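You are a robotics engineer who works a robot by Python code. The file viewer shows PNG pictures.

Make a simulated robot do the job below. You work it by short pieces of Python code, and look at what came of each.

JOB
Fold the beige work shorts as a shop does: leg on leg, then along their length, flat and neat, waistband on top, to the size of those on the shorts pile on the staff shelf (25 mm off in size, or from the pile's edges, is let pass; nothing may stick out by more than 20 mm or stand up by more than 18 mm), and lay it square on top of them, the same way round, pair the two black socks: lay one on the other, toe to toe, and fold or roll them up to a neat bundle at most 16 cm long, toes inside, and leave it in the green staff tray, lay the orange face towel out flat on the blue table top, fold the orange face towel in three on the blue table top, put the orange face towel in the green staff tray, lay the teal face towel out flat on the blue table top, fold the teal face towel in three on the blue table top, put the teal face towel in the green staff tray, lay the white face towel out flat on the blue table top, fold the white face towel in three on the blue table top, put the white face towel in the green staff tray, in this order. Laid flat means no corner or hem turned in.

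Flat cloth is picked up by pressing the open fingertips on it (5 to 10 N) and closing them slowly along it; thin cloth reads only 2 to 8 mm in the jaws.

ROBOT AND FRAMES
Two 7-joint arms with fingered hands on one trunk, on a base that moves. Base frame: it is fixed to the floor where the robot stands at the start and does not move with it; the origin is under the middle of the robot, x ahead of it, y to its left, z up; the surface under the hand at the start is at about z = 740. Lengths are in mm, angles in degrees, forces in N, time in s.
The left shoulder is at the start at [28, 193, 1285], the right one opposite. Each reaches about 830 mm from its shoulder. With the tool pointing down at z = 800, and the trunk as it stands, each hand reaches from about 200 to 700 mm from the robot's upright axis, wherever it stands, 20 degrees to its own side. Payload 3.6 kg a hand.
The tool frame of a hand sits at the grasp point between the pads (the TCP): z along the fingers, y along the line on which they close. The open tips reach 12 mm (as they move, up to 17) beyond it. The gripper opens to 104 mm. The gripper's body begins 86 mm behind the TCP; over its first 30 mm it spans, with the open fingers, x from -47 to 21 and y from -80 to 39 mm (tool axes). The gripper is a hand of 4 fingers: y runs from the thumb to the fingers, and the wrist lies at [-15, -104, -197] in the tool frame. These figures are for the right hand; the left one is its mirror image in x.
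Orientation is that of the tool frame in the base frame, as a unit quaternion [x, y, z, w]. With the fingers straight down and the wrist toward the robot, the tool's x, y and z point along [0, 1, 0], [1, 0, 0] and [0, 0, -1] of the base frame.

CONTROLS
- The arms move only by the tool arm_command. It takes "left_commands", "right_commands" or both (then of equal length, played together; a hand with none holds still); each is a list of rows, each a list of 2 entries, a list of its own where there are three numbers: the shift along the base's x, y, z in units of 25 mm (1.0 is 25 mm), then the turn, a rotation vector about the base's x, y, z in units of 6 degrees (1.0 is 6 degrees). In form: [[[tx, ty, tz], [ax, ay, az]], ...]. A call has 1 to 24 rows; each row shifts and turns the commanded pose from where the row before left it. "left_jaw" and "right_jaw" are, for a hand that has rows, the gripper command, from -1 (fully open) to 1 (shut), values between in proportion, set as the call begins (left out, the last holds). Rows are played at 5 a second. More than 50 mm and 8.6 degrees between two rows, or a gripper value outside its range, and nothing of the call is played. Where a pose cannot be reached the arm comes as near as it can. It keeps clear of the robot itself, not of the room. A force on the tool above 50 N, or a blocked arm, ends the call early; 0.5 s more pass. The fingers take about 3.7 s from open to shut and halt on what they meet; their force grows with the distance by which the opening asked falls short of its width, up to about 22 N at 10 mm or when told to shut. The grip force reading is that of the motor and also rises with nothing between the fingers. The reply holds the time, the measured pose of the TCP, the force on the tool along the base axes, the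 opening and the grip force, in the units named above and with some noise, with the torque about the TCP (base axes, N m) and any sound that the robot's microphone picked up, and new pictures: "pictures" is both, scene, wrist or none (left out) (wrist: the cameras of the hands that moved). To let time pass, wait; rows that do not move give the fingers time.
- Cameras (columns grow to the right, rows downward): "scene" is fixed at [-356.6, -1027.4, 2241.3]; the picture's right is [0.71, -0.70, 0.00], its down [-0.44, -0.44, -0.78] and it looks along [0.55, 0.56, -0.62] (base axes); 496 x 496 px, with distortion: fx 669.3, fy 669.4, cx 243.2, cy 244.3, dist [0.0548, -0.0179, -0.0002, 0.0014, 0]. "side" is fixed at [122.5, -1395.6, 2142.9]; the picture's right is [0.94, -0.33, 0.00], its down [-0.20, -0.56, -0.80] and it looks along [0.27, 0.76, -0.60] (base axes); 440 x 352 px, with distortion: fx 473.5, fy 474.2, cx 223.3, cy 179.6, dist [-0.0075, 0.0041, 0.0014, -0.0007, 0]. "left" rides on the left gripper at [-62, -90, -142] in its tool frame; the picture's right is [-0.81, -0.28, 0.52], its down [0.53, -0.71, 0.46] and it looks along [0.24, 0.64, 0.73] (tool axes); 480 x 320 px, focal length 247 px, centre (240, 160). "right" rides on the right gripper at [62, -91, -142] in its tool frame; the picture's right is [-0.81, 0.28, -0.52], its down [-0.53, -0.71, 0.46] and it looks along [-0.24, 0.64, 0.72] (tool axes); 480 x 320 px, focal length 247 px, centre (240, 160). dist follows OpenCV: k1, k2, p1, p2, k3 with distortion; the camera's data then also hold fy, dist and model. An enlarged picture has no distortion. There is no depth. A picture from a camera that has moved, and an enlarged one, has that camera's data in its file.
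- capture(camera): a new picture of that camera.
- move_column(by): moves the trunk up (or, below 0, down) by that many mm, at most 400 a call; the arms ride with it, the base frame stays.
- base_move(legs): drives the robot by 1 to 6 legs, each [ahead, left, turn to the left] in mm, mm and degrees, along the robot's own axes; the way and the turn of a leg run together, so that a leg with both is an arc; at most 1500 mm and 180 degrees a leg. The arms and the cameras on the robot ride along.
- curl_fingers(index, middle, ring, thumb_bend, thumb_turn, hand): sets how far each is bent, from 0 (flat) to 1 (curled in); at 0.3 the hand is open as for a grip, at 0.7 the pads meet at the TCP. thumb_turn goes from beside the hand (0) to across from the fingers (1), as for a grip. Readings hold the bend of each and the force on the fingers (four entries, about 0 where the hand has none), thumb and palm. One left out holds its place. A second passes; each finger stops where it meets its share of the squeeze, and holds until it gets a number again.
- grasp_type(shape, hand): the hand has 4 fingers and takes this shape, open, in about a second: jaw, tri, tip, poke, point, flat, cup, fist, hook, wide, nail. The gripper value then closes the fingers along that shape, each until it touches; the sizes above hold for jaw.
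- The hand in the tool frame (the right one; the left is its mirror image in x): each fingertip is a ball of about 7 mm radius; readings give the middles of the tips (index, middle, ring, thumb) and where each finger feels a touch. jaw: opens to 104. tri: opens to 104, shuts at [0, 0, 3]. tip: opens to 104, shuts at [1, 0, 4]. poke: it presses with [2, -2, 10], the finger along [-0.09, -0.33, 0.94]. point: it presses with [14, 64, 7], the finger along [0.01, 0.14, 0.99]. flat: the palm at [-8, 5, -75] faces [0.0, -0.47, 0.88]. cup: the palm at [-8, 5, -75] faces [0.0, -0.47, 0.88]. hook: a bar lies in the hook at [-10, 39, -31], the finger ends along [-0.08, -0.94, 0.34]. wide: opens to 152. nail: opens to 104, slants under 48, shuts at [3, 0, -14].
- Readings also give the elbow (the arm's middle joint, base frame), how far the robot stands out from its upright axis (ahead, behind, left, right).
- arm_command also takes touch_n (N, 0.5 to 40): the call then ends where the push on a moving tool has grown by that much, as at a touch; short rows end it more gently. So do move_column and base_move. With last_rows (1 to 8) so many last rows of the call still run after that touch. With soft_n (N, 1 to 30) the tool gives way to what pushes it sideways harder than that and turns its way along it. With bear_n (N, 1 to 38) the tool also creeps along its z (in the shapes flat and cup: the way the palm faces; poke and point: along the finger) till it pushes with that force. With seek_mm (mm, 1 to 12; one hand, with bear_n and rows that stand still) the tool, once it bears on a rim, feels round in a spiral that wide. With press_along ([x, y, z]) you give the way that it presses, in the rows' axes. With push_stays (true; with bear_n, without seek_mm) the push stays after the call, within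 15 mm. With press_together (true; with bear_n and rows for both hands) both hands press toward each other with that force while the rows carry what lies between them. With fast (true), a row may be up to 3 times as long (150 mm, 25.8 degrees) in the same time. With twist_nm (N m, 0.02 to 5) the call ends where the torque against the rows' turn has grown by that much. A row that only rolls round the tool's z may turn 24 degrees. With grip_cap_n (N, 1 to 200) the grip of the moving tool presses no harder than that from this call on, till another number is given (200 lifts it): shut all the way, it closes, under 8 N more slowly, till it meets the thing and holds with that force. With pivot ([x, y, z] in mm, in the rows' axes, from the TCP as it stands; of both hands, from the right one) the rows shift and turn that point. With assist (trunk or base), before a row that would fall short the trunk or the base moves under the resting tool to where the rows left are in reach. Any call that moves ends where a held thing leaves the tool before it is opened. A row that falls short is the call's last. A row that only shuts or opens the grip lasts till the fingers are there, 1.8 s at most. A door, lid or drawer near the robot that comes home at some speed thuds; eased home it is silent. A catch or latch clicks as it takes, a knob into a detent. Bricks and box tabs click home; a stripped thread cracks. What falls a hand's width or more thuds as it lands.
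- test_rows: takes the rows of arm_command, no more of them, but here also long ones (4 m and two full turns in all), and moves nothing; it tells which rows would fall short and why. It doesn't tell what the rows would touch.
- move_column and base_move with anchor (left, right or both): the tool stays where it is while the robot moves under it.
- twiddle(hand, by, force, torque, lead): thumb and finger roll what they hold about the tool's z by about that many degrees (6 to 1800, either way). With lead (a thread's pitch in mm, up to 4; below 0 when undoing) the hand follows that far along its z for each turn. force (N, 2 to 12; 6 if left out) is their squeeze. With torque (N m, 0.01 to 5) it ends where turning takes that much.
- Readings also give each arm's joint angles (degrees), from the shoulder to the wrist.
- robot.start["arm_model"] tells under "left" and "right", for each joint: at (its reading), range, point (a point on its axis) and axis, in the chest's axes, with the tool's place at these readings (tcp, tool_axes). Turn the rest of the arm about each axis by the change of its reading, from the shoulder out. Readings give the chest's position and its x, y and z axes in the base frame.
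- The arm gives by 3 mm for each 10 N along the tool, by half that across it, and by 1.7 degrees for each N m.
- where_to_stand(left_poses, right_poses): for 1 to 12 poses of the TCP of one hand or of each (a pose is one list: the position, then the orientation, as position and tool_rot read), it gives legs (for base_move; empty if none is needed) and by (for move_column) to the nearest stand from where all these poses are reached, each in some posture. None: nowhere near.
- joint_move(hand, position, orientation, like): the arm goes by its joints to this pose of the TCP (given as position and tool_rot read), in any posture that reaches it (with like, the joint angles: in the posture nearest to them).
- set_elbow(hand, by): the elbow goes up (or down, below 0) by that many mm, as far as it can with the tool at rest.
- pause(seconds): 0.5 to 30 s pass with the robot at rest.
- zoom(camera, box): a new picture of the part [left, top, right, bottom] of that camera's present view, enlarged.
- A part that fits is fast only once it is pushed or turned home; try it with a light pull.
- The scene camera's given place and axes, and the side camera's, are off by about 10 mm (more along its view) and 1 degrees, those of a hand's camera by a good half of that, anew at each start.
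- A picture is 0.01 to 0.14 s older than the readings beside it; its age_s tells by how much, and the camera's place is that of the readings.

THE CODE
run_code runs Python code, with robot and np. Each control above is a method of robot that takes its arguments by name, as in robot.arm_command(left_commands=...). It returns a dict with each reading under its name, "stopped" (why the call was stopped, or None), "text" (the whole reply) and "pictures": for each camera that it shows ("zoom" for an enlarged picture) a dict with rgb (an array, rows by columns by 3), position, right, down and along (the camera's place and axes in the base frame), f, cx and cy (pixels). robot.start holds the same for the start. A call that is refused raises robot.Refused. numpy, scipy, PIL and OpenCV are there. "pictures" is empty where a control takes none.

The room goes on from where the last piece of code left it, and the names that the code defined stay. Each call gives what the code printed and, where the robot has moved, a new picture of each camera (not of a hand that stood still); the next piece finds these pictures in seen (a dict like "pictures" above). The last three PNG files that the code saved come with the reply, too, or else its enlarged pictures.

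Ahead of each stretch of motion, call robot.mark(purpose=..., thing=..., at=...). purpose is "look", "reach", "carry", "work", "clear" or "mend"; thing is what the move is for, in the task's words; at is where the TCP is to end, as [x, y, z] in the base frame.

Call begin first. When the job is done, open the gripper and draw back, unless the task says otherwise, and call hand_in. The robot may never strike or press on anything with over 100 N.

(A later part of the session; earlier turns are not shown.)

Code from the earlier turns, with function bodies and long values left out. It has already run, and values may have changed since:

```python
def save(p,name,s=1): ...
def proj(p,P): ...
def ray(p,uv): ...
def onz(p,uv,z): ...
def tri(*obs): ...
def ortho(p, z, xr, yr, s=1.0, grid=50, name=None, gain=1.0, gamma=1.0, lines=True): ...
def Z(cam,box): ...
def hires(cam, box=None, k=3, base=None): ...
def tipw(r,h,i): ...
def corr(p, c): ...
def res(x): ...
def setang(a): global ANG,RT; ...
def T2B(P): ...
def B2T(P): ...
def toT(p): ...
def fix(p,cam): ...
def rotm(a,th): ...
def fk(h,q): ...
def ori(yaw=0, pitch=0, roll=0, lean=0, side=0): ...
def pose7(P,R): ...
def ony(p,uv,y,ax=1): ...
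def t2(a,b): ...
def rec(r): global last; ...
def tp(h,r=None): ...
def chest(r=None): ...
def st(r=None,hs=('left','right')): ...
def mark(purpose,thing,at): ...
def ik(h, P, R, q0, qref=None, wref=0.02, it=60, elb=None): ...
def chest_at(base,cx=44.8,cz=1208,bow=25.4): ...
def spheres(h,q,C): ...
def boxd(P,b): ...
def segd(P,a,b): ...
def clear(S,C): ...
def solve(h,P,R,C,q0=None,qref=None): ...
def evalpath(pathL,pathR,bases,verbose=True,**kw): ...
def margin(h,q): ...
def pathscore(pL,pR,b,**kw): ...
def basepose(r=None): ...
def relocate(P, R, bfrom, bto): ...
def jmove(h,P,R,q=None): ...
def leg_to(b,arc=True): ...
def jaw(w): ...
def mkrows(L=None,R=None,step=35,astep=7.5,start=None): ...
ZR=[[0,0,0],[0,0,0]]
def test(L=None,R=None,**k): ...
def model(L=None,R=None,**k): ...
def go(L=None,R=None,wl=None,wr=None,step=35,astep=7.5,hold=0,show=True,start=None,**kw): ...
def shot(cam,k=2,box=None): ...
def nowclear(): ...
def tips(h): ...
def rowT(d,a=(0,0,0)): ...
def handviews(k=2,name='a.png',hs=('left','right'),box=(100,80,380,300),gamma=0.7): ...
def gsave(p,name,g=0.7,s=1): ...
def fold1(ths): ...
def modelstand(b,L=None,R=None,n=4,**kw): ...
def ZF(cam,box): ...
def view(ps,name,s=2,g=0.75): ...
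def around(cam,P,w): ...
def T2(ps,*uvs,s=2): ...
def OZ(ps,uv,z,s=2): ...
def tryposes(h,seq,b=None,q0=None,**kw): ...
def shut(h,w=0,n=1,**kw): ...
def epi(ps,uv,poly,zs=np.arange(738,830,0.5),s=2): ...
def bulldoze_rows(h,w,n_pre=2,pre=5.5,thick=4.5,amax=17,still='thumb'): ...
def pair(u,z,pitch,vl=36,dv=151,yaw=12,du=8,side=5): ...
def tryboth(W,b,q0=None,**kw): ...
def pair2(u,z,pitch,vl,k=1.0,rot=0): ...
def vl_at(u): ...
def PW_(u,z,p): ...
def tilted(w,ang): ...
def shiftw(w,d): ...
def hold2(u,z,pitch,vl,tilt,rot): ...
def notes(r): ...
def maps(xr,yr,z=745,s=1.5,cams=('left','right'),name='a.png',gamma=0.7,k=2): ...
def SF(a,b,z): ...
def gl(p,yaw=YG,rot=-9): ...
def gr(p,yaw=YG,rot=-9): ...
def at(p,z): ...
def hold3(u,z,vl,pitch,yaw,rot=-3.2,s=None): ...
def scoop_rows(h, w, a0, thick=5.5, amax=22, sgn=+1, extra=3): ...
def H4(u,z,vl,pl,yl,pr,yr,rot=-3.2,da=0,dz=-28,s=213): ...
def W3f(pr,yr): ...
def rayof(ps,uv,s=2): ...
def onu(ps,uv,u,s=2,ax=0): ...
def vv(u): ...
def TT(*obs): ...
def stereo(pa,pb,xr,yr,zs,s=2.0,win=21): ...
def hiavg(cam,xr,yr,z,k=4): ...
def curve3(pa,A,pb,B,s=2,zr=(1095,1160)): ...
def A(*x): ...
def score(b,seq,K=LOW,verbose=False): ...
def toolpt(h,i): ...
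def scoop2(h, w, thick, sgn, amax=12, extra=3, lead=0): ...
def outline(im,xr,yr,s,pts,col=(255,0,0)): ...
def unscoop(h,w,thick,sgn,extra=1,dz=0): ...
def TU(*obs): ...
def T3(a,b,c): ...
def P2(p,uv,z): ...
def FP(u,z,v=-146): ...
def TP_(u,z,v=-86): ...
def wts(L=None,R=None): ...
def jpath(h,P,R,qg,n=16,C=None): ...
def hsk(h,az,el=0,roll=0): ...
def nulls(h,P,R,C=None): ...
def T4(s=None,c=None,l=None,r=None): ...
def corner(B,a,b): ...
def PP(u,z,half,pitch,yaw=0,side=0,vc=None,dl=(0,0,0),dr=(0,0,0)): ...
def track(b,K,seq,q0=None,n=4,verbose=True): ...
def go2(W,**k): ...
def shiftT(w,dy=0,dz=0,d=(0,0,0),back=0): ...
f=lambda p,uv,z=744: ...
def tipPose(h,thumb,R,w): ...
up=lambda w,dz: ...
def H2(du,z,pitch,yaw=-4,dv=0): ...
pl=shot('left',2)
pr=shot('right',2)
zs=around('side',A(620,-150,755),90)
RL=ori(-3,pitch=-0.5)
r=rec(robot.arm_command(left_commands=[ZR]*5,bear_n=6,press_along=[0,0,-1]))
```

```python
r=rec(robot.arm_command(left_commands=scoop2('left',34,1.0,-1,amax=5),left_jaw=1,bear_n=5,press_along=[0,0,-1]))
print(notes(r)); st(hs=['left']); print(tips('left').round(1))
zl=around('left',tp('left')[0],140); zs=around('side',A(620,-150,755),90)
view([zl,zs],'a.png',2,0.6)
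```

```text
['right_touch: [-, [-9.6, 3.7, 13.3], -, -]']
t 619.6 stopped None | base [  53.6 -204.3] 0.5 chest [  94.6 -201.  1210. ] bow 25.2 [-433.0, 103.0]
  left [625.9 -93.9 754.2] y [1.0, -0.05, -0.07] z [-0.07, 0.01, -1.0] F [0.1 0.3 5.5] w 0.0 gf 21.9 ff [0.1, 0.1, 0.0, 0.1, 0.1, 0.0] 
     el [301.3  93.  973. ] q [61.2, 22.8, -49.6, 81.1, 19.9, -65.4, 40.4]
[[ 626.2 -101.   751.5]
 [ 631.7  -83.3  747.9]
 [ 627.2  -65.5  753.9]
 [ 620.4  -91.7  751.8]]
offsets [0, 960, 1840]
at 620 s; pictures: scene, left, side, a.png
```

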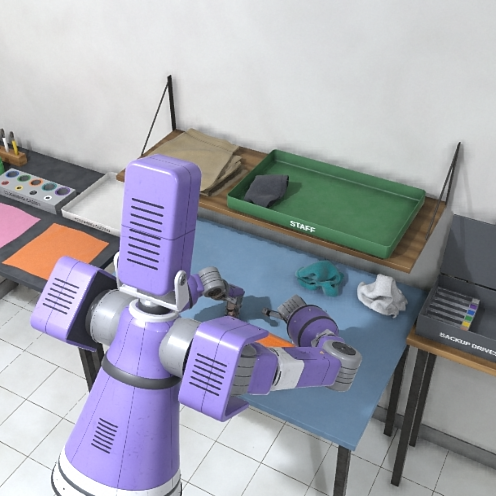

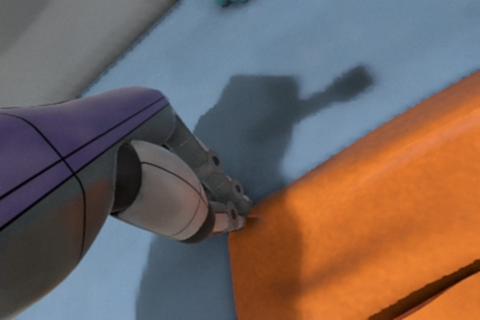

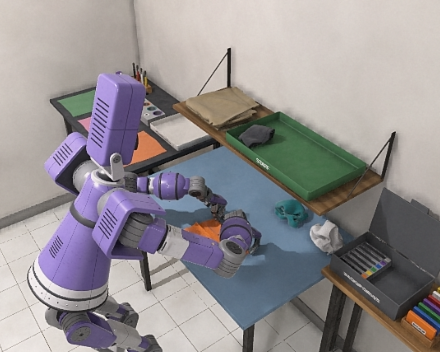

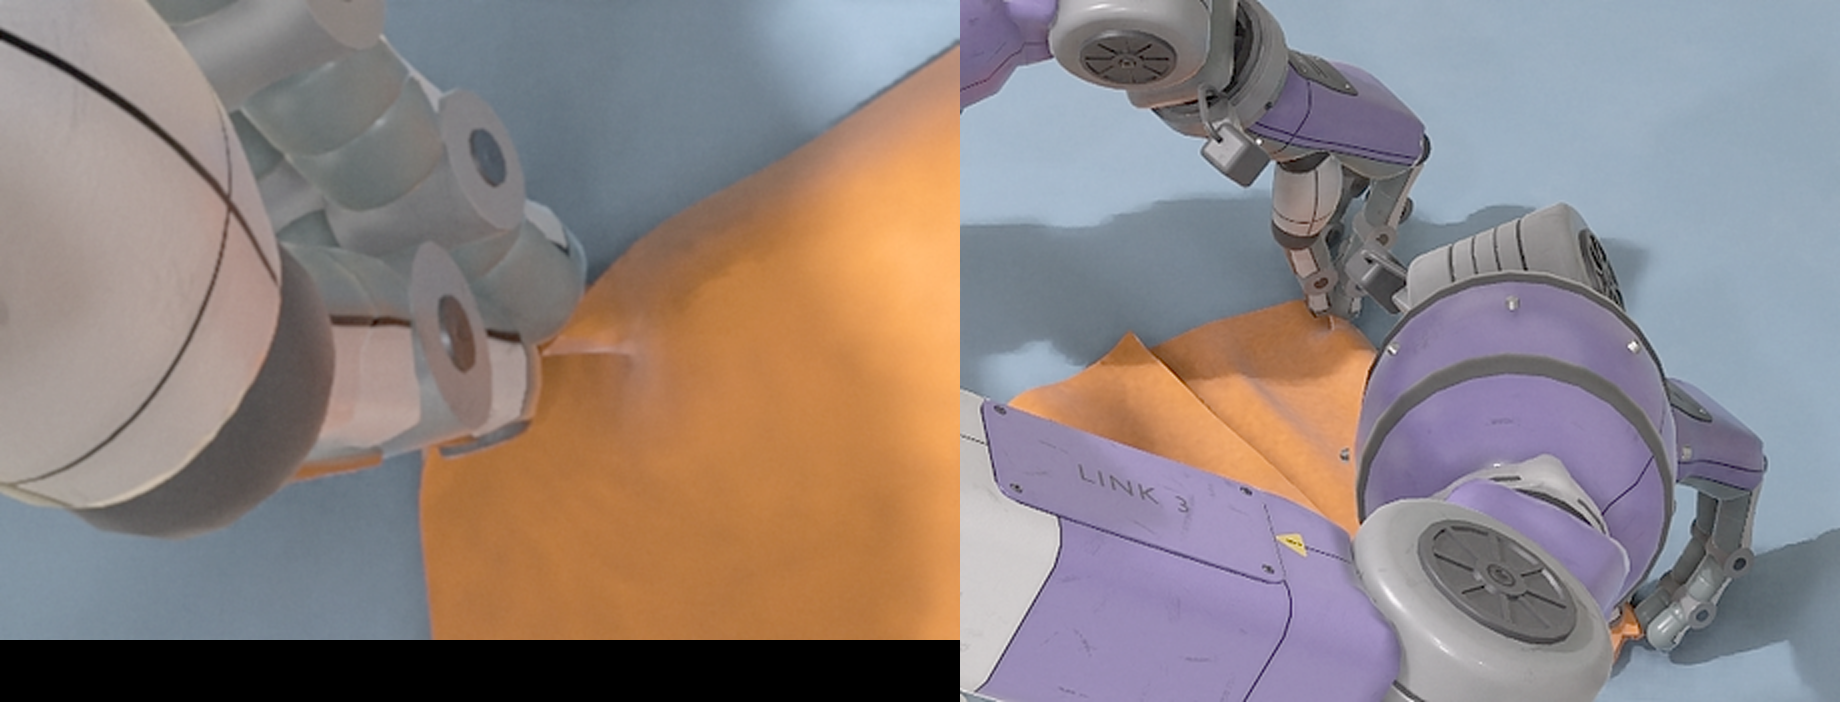

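```python
mark('work','orange face towel',A(495,-93,768))
L0=A(626,-93.5,0); R0_=A(611,-320.8,0)
def FP(du,z,pitch,yl=-3,yr=2,dl=0,dr=0,dv=0): return ((L0+A(-du+dl,dv,z),ori(yl,pitch=pitch)),(R0_+A(-du+dr,-dv,z),ori(yr,pitch=pitch)))
W=[FP(2,768,-5),FP(18,790,0),FP(48,802,10)]
print(test([w[0] for w in W+[FP(88,794,26),FP(128,770,40)]],[w[1] for w in W+[FP(88,794,26),FP(128,770,40)]]))
go2(W,step=16)
pl=shot('left',2);pr=shot('right',2)
view([pl,pr],'a.png',1)
zs=around('side',A(580,-200,755),110)
view([zs],'b.png',2)
```

```text
test 7 every row is in reach
left fingertips at the last pose, as now bent (base frame): [[506.0, 50.0, 765.0], [508.0, 69.0, 766.0], [496.0, 84.0, 767.0], [500.0, 58.0, 761.0]]
right fingertips at the last pose, as now bent (base frame): [[559.0, -158.0, 766.0], [566.0, -177.0, 768.0], [565.0, -193.0, 767.0], [553.0, -170.0, 760.0]]
{'stopped': None, 'text': 'every row is in reach\nleft fingertips at the last pose, as now bent (base frame): [[506.0, 50.0, 765.0], [508.0, 69.0, 766.0], [496.0, 84.0, 767.0], [500.0, 58.0, 761.0]]\nright fingertips at the last pose, as now bent (base frame): [[559.0, -158.0, 766.0], [566.0, -177.0, 768.0], [565.0, -193.0, 767.0], [553.0, -170.0, 760.0]]', 'every row is in reach': '', 'left fingertips at the last pose, as now bent (base frame)': [[506.0, 50.0, 765.0], [508.0, 69.0, 766.0], [496.0, 84.0, 767.0], [500.0, 58.0, 761.0]], 'right fingertips at the last pose, as now bent (base frame)': [[559.0, -158.0, 766.0], [566.0, -177.0, 768.0], [565.0, -193.0, 767.0], [553.0, -170.0, 760.0]], 'pictures': {}}
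t 621.2 stopped None | base [  53.6 -204.3] 0.5 chest [  95.8 -201.  1210. ] bow 25.2 [-433.0, 103.0]
  left [577.5 -92.9 798.7] y [0.98, -0.05, 0.17] z [0.17, -0.01, -0.99] F [0.6 0.5 0.1] w 0.0 gf 3.3 ff [0.0, 0.1, 0.0, 0.0, 0.0, 0.1] 
     el [242.7 137.  956. ] q [49.2, 31.6, -48.2, 107.0, 3.5, -67.1, 51.8]
  right [ 562.8 -322.3  799.1] y [0.98, 0.04, 0.17] z [0.17, 0.0, -0.98] F [0.7 0.1 0.2] w 0.0 gf 21.7 ff [0.0, 0.0, 0.0, 0.0, 0.0, 0.0] 
     el [ 295.7 -592.3 1041. ] q [72.7, 44.9, -81.8, 111.0, 7.0, -65.3, 79.9]
offsets [0, 960, 1920]
offsets [0, 880]
at 622 s; pictures: scene, right, left, side, a.png, b.png
```

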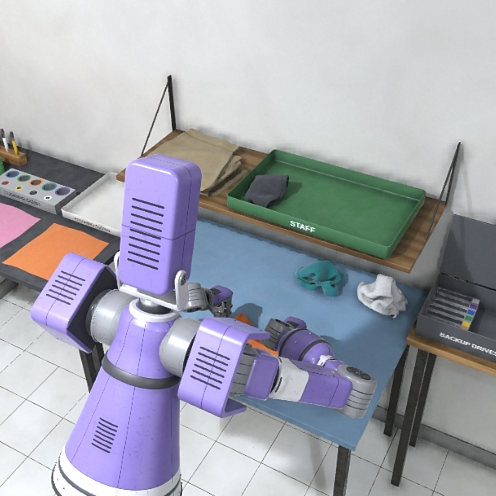

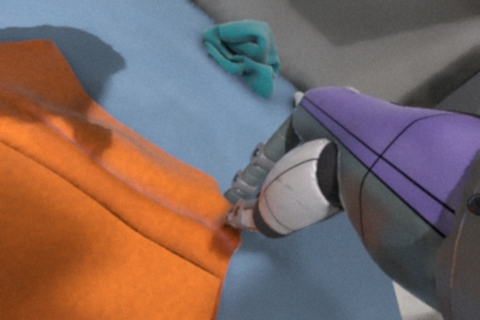

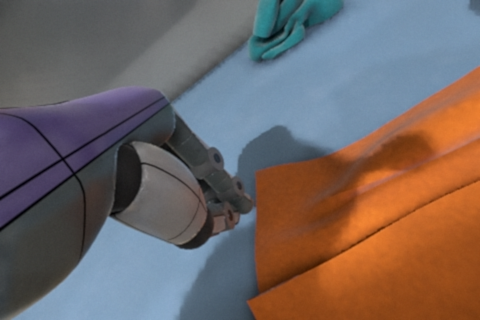

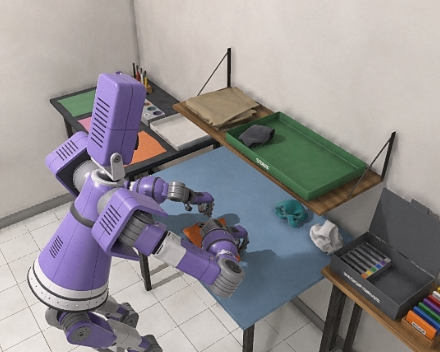

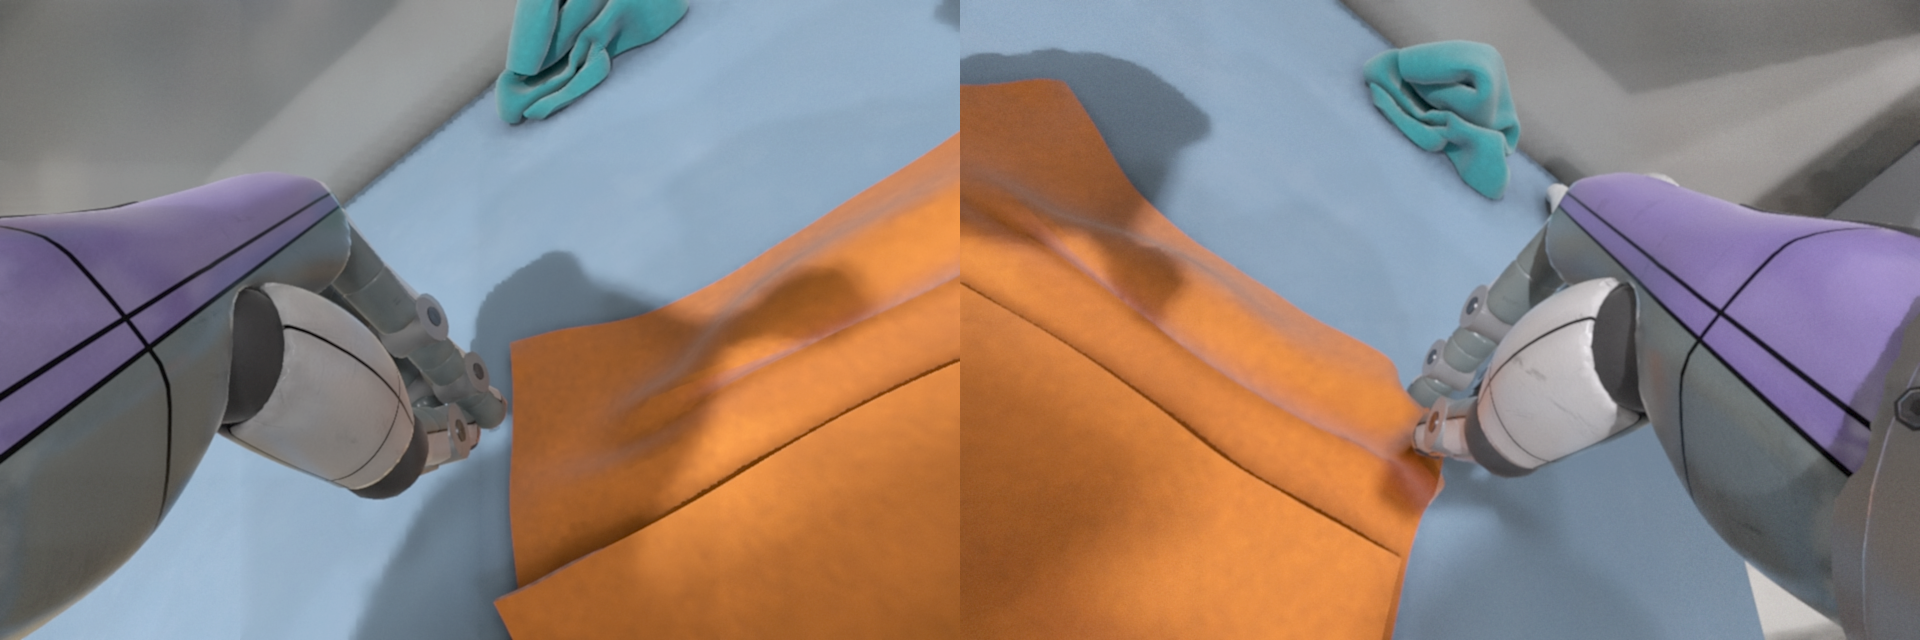

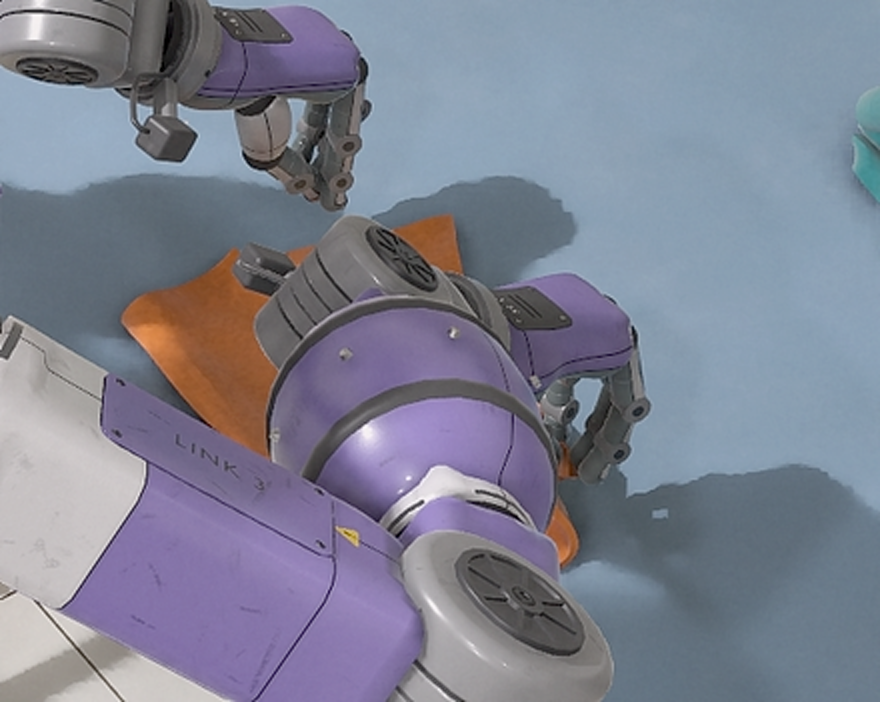

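```python
print('corner',f(pl,(511,341)),f(pl,(640,316)),f(pl,(760,255)),f(pl,(510,480)),f(pl,(517,586)))
print('ridge start',f(pl,(620,415),750),f(pl,(700,330),755),f(pl,(560,475),748))
print('side',P2(zs,(452,215),744),P2(zs,(461,272),744),P2(zs,(122,320),750))
print('right cam corner',f(pr,(105,81)),f(pr,(170,182)),f(pr,(0,86)))
ortho(pl,745,(500,700),(-260,-20),3,20,'a.png')
```

```text
corner [ 664.3 -102.1  744. ] [ 628.5 -164.1  744. ] [ 620.5 -219.2  744. ] [589. -77. 744.] [547.5 -66.7 744. ]
ridge start [ 584.2 -133.4  750. ] [ 595.1 -177.9  755. ] [ 576.1 -100.2  748. ]
side [ 656. -105.  744.] [ 631. -146.  744.] [459. -72. 750.]
right cam corner [ 654.1 -105.5  744. ] [ 622.  -162.8  744. ] [613.8 -94.6 744. ]
at 622 s; pictures: a.png
```

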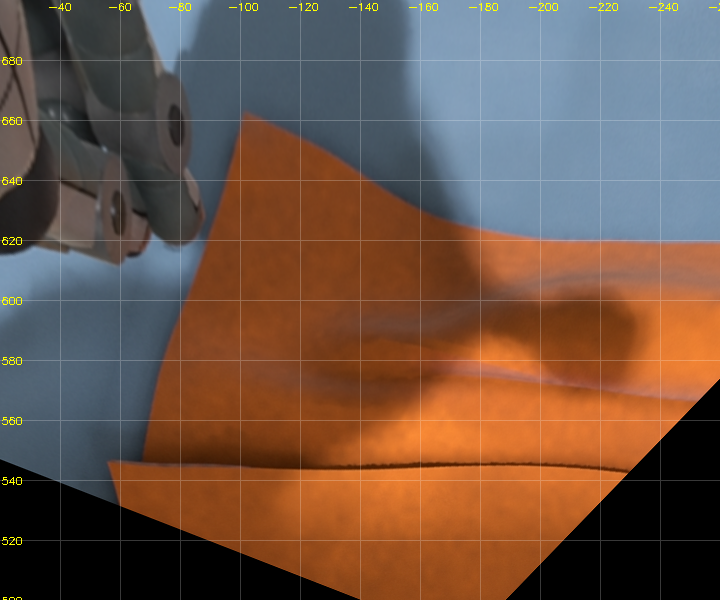

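```python
mark('mend','orange face towel',A(619,-114,753))
RL=ori(-24,pitch=1.2)
go(L=[(A(612,-110,780),ori(-20,pitch=3)),(A(619,-114,758),RL)],wl=35,step=14,astep=6)
r=rec(robot.arm_command(left_commands=[ZR]*5,bear_n=7,press_along=[0,0,-1])); print(notes(r)); st(hs=['left']); print(tips('left').round(1))
zl=around('left',tp('left')[0],200); zs=around('side',A(620,-150,755),90)
view([zl,zs],'a.png',2,0.6)
```

```text
t 623.6 stopped None | base [  53.6 -204.4] 0.5 chest [  95.5 -200.9 1209.6] bow 25.3 [-433.0, 103.0]
  left [ 619.2 -113.5  757.7] y [0.91, -0.4, 0.02] z [0.02, -0.01, -1.0] F [0.  0.4 0.1] w 35.0 gf 0.0 ff [0.0, 0.1, 0.0, 0.1, 0.0, 0.0] 
     el [299.7 121.7 986. ] q [63.1, 28.9, -56.2, 84.1, 32.2, -51.4, 23.6]
[]
t 625.2 stopped None | base [  53.6 -204.4] 0.5 chest [  94.9 -201.  1209.6] bow 25.2 [-433.0, 103.0]
  left [ 619.4 -114.3  754.6] y [0.91, -0.4, 0.02] z [0.02, -0.01, -1.0] F [-0.3  1.2  8.1] w 32.1 gf 0.0 ff [0.0, 0.0, 0.1, 0.1, 0.0, 0.1] 
     el [300.  119.5 985. ] q [63.0, 28.5, -56.2, 83.4, 32.0, -50.9, 23.5]
[[ 638.6 -129.7  752. ]
 [ 645.9 -114.1  751.7]
 [ 653.9  -99.2  754.9]
 [ 596.3 -102.8  750.6]]
offsets [0, 960, 1840]
at 625 s; pictures: scene, left, side, a.png
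```

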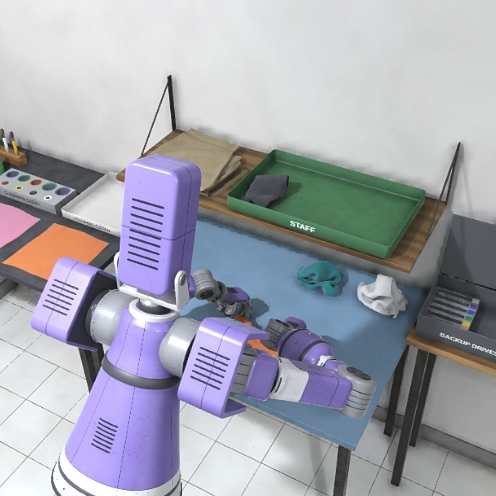

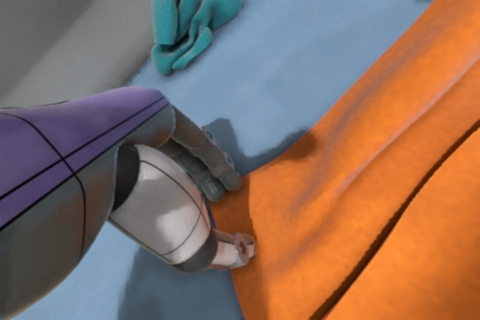

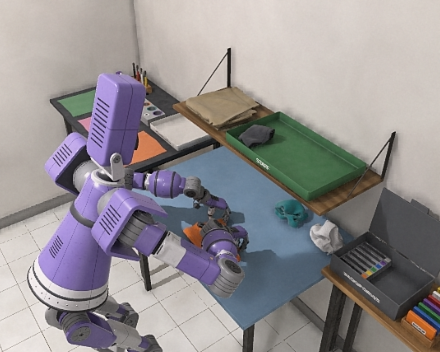

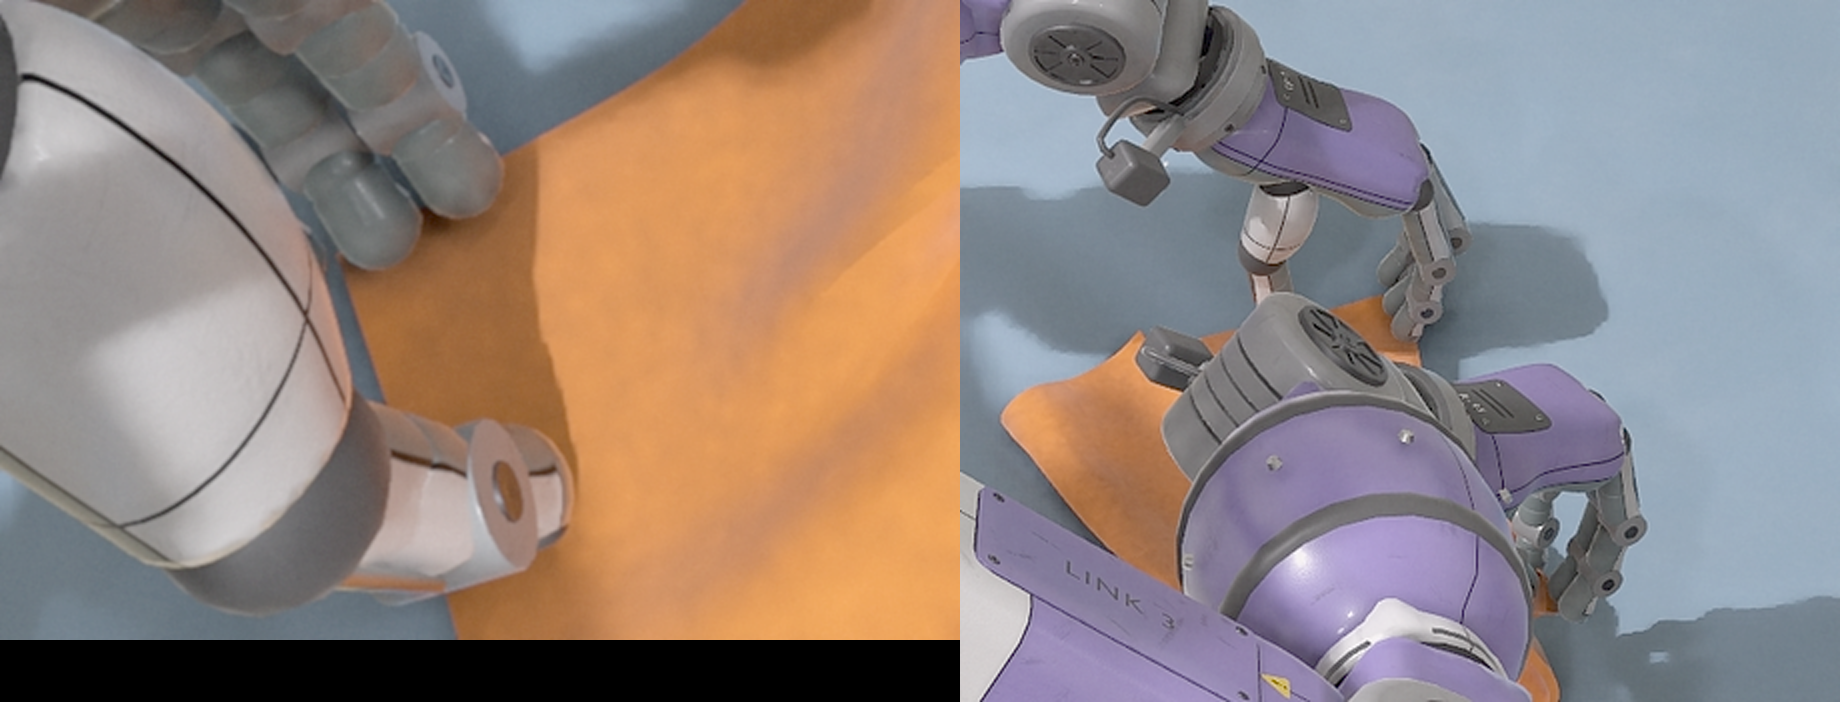

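```python
p,R=tp('left'); x=R.as_matrix()[:,0]
rows=[rowT((0,0,0),x*1.5)]+[ZR]*9
r=rec(robot.arm_command(left_commands=rows,left_jaw=1,bear_n=7,press_along=[0,0,-1])); print(notes(r)); st(hs=['left']); print(tips('left').round(1))
zl=around('left',tp('left')[0],140); zs=around('side',A(620,-150,755),90)
view([zl,zs],'a.png',2,0.6)
```

```text
[]
t 627.5 stopped None | base [  53.5 -204.3] 0.5 chest [  94.9 -200.9 1209.6] bow 25.2 [-433.0, 103.0]
  left [ 619.8 -114.   754.5] y [0.91, -0.41, 0.0] z [0.0, 0.0, -1.0] F [-0.5  1.5  7.4] w 0.0 gf 22.1 ff [0.0, 0.0, 0.0, 0.0, 0.1, 0.0] 
     el [303.6 117.4 987. ] q [63.8, 28.0, -56.5, 82.6, 32.9, -52.1, 22.8]
[[ 620.9 -120.2  750.1]
 [ 626.  -104.2  751.8]
 [ 631.2  -88.3  755.2]
 [ 609.3 -108.9  750.5]]
offsets [0, 960, 1840]
at 628 s; pictures: scene, left, side, a.png
```

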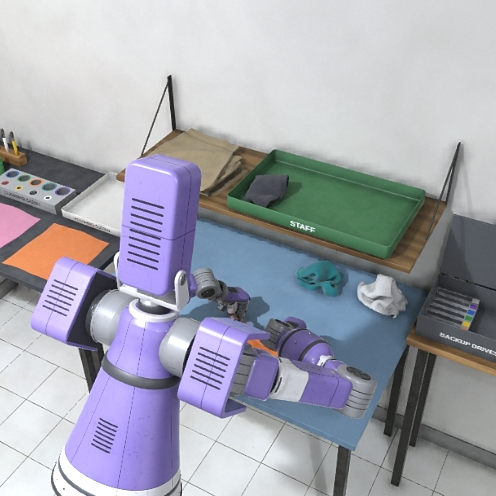

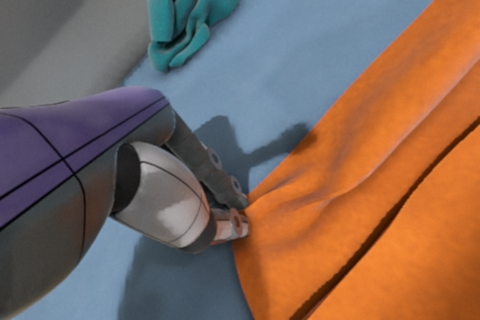

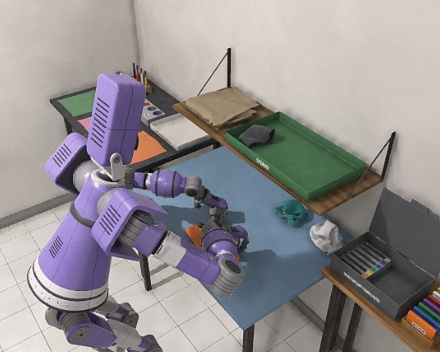

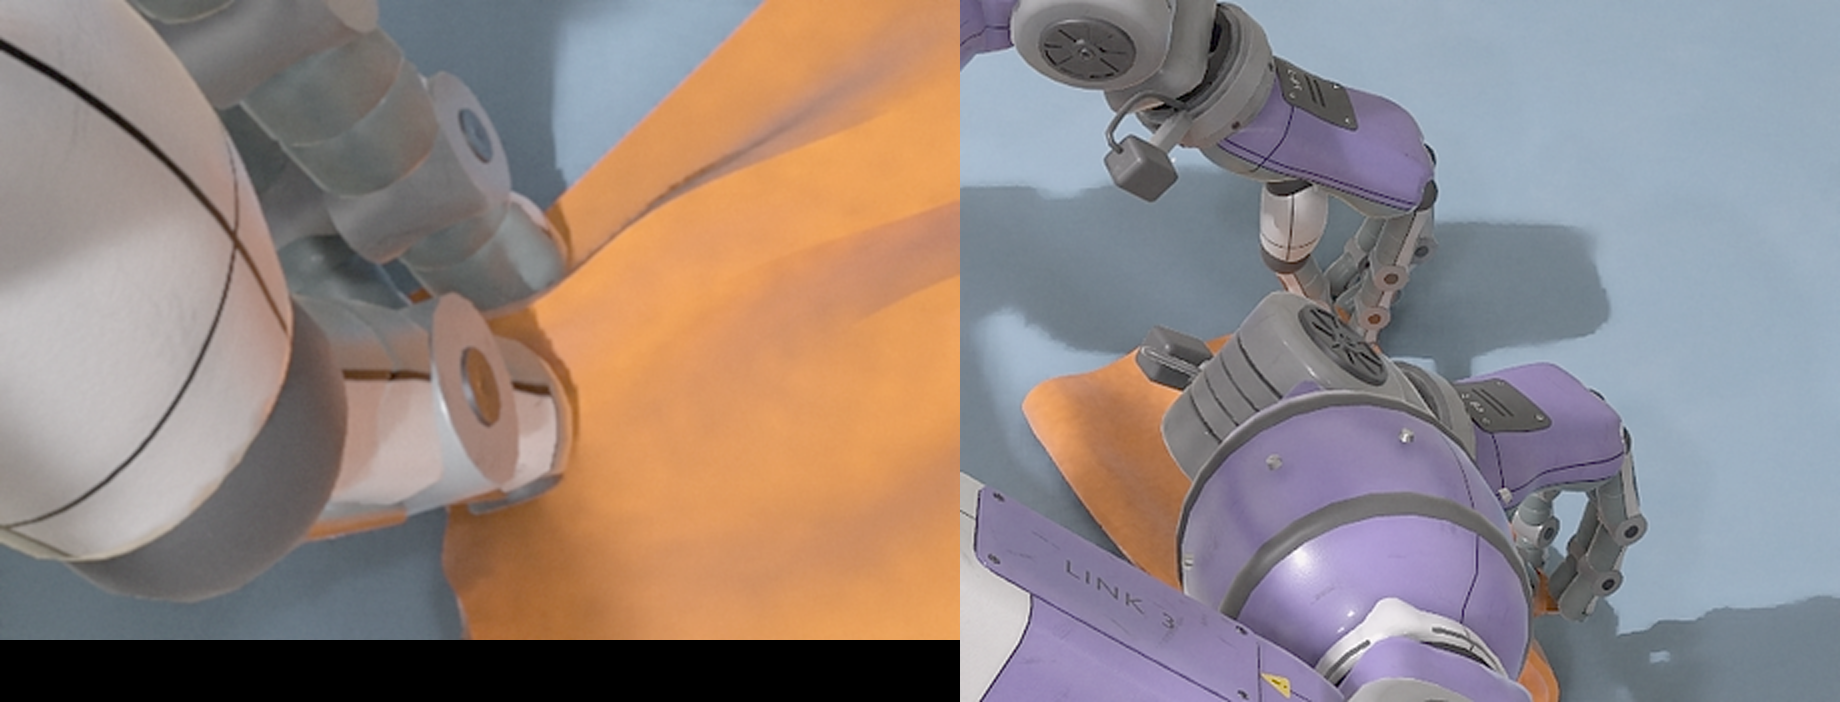

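```python
mark('work','orange face towel',A(588,-95,797))
go(L=[(A(617,-108,772),ori(-18,pitch=2)),(A(604,-99,790),ori(-9,pitch=6)),(A(588,-95,798),ori(-3,pitch=10))],step=14,astep=6)
pl=shot('left',2);pr=shot('right',2)
view([pl,pr],'a.png',1)
zs=around('side',A(560,-200,755),110)
view([zs],'b.png',2)
```

```text
t 629.1 stopped None | base [  53.6 -204.3] 0.5 chest [  95.7 -201.  1209.6] bow 25.3 [-432.0, 104.0]
  left [587.9 -94.4 795. ] y [0.98, -0.05, 0.17] z [0.17, -0.01, -0.99] F [ 0.3 -0.3 -0.1] w 0.0 gf 21.4 ff [0.0, 0.1, 0.1, 0.1, 0.0, 0.0] 
     el [249.1 134.  958. ] q [50.7, 31.1, -48.8, 104.3, 4.3, -65.2, 51.8]
offsets [0, 960, 1920]
offsets [0, 880]
at 629 s; pictures: scene, left, side, a.png, b.png
```

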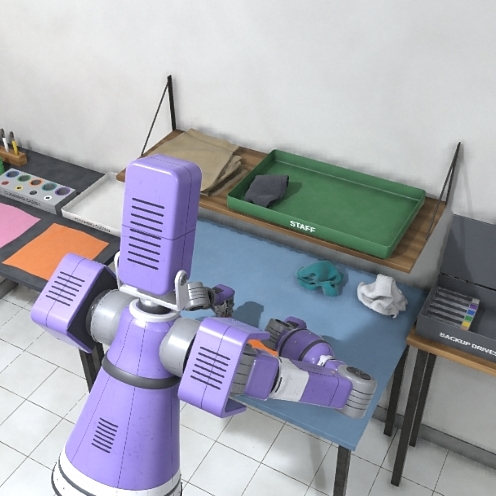

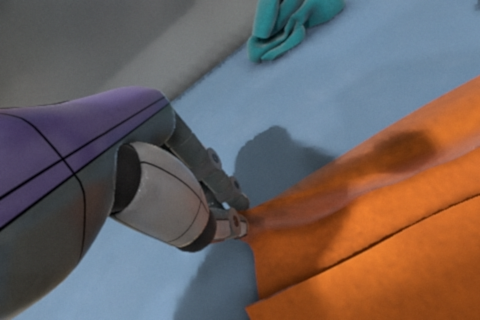

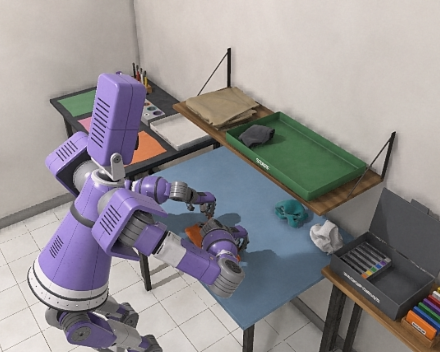

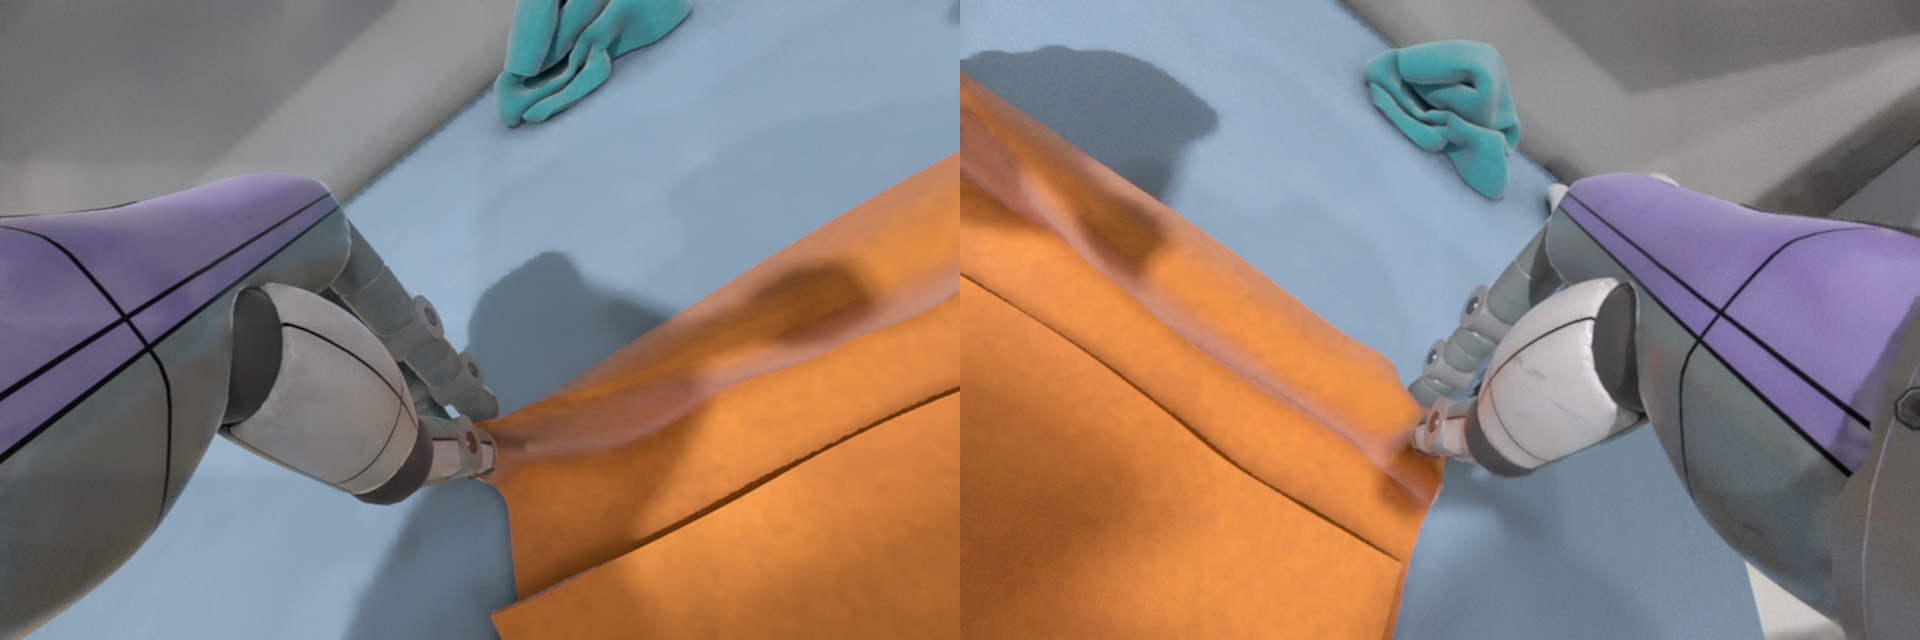

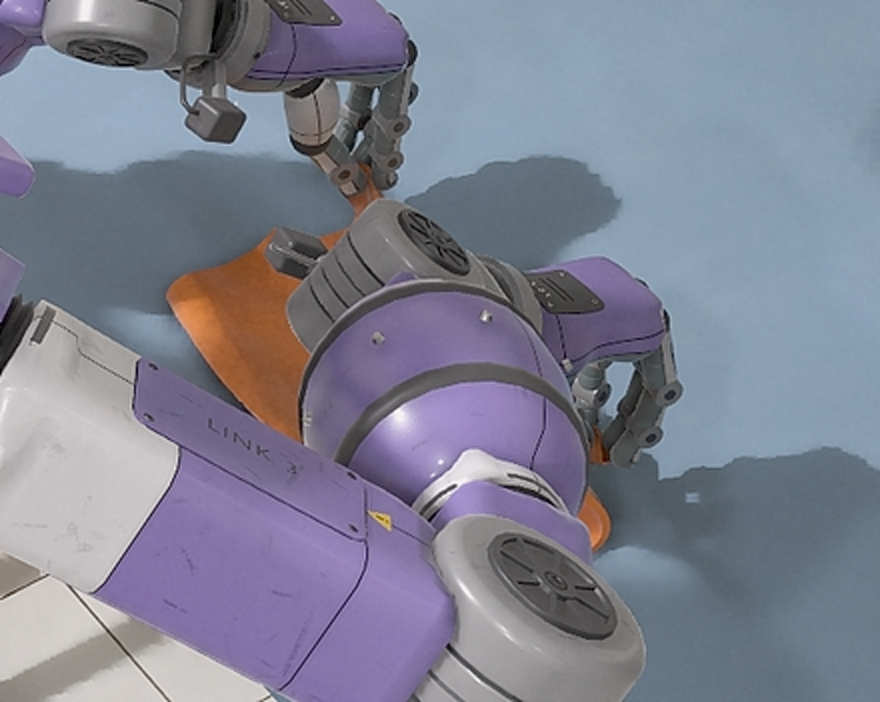

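```python
print('crease1 left (side)',P2(zs,(166,295),750),P2(zs,(250,415),750))
print('flap hem L',f(pl,(492,612),755),f(pl,(700,515),752),f(pl,(955,390),752))
print('flap hem R',f(pr,(5,275),752),f(pr,(250,445),752),f(pr,(438,560),752))
print('side edge L',f(pl,(516,598)),f(pl,(508,500),755),' R',f(pr,(440,636)),f(pr,(455,540)),f(pr,(475,495),750))
print('bulge', P2(zs,(608,535),752))
print(tips('left').round(1),tips('right').round(1))
```

```text
crease1 left (side) [468. -70. 750.] [ 453. -173.  750.]
flap hem L [547.5 -63.6 755. ] [ 544.5 -141.4  752. ] [ 541.7 -219.2  752. ]
flap hem R [ 539.5 -167.7  752. ] [ 530.6 -259.2  752. ] [ 527.7 -338.5  752. ]
side edge L [552.5 -68.7 744. ] [581.8 -81.6 755. ]  R [ 508.2 -351.1  744. ] [ 542.2 -346.9  744. ] [ 561.  -347.5  750. ]
bulge [ 548. -353.  752.]
[[ 593.  -101.3  791.1]
 [ 592.3  -82.   792.8]
 [ 589.3  -66.3  795.5]
 [ 579.1  -93.2  791. ]] [[ 568.6 -313.8  795.3]
 [ 569.6 -335.3  795.4]
 [ 563.6 -349.5  799.5]
 [ 556.  -323.   795.3]]
at 629 s; pictures: none, as the robot has not moved
```

```python
mark('work','orange face towel',A(506,-94,772))
def F2(ul,ur,z,pitch,yl=-4,yr=0): return ((A(ul,-94,z),ori(yl,pitch=pitch)),(A(ur,-321.5,z),ori(yr,pitch=pitch)))
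W=[F2(560,536,801,18),F2(530,505,793,29),F2(506,481,774,40)]
go2(W,step=16)
pl=shot('left',2);pr=shot('right',2)
view([pl,pr],'a.png',1)
zs=around('side',A(520,-200,755),110)
view([zs],'b.png',2)
```

```text
t 630.7 stopped None | base [  53.5 -204.4] 0.5 chest [  95.3 -200.9 1210.2] bow 25.2 [-432.0, 104.0]
  left [504.6 -94.6 773.7] y [0.77, -0.05, 0.64] z [0.64, -0.05, -0.77] F [1.2 0.4 0.6] w 0.0 gf 22.4 ff [0.0, 0.0, 0.0, 0.1, 0.0, 0.0] 
     el [109.4 142.2 927. ] q [20.4, 32.6, -46.1, 109.4, -60.8, -44.6, 87.9]
  right [ 481.1 -321.4  774.2] y [0.76, -0.0, 0.64] z [0.64, 0.0, -0.76] F [1.5 1.3 1.6] w 0.0 gf 21.8 ff [0.1, 0.1, 0.0, 0.1, 0.0, 0.1] 
     el [ 216.3 -592.1  982. ] q [50.0, 44.7, -89.8, 112.1, -54.5, -76.5, 108.3]
offsets [0, 960, 1920]
offsets [0, 880]
at 631 s; pictures: scene, right, left, side, a.png, b.png
```

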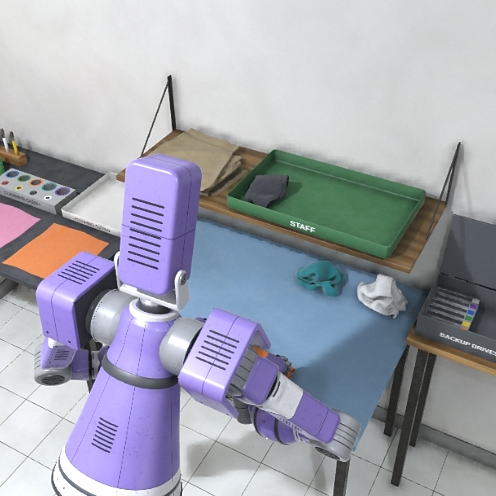

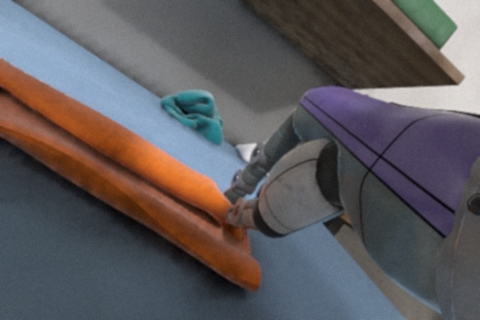

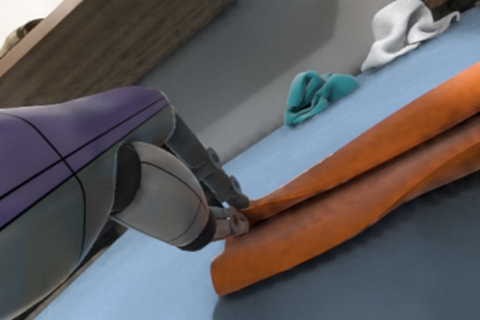

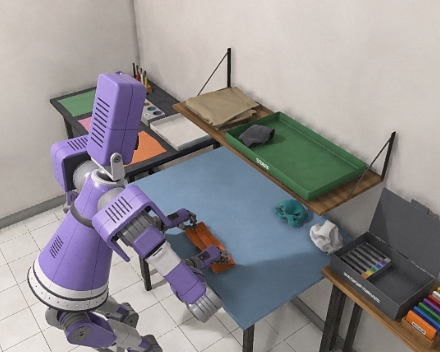

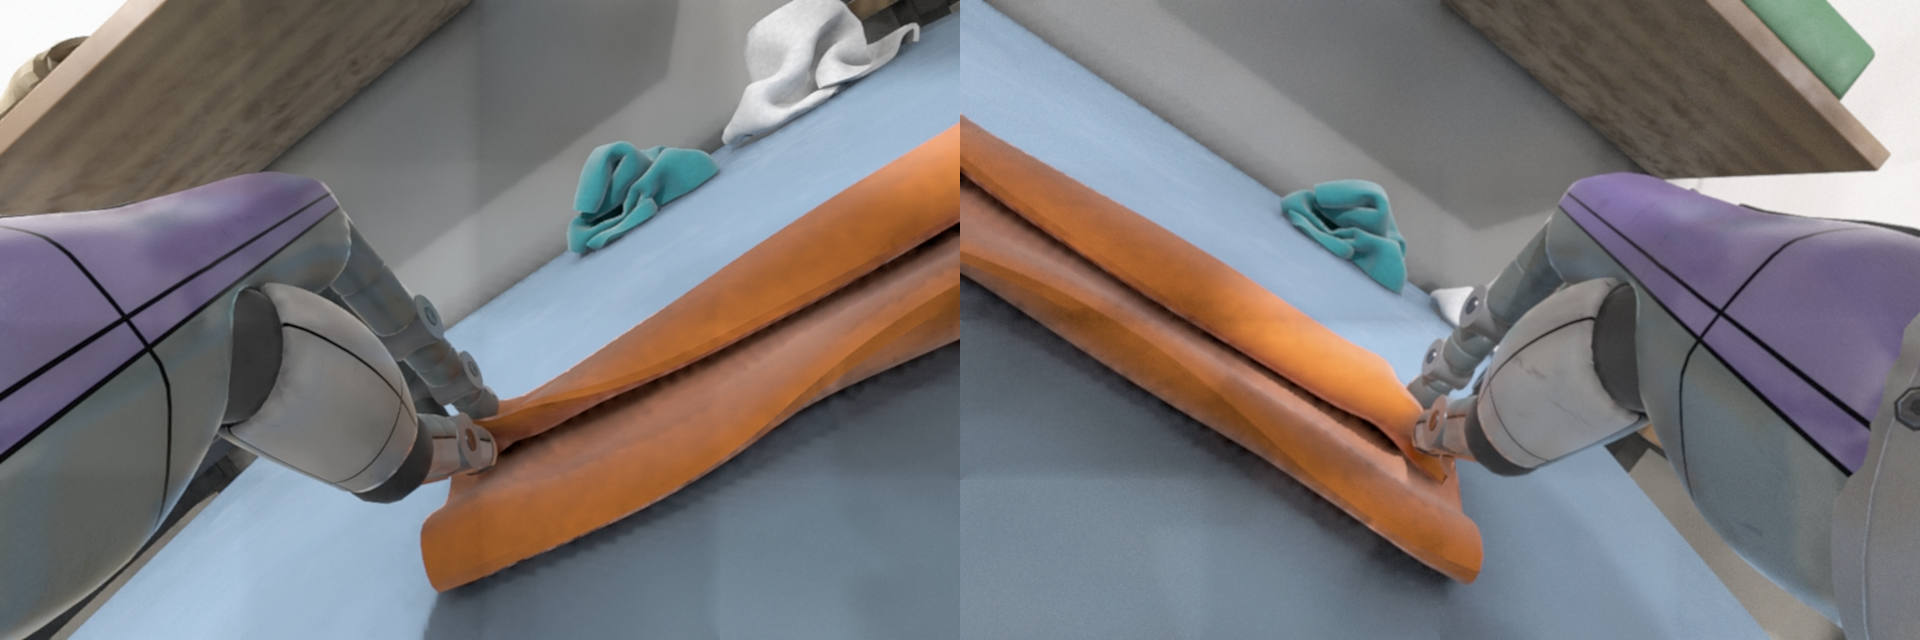

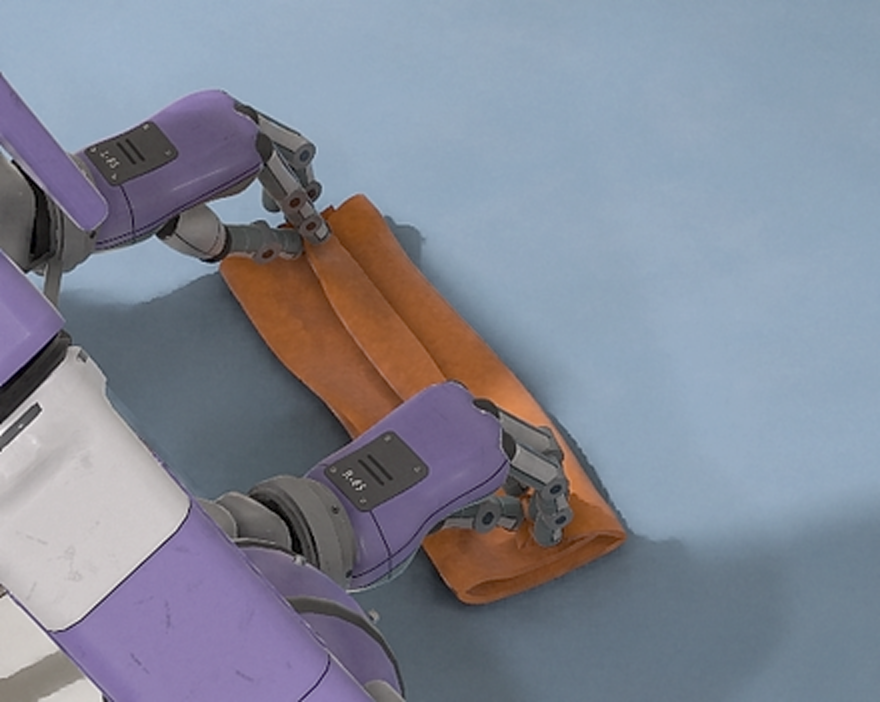

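```python
for n,uv,z in [('c1L',(220,268),750),('c1mid',(330,410),750),('c1R',(462,602),750),('c2L',(364,196),757),('c2mid',(510,370),757),('c2R',(626,535),755),('lipfold',(345,330),768),('lipfold',(398,395),768),('liphem',(380,295),772),('liphem',(443,378),772)]:
    print(n,P2(zs,uv,z))
print(f(pl,(440,590),744),f(pl,(700,478),744),f(pl,(950,345),744),'R',f(pr,(505,583),744),f(pr,(280,452),744),f(pr,(10,280),744))
z1=around('side',A(500,-320,760),50); z2=around('side',A(520,-110,760),50)
view([z1,z2],'a.png',2,0.6)
```

```text
c1L [465. -73. 750.]
c1mid [ 452. -197.  750.]
c1R [ 430. -343.  750.]
c2L [556. -78. 757.]
c2mid [ 540. -234.  757.]
c2R [ 519. -360.  755.]
lipfold [ 482. -168.  768.]
lipfold [ 477. -224.  768.]
liphem [ 509. -161.  772.]
liphem [ 500. -231.  772.]
[476.4 -63.3 744. ] [ 463.6 -148.3  744. ] [ 462.5 -212.3  744. ] R [ 437.5 -339.3  744. ] [ 444.1 -265.2  744. ] [ 456.9 -185.9  744. ]
offsets [0, 880, 1760]
at 631 s; pictures: a.png
```

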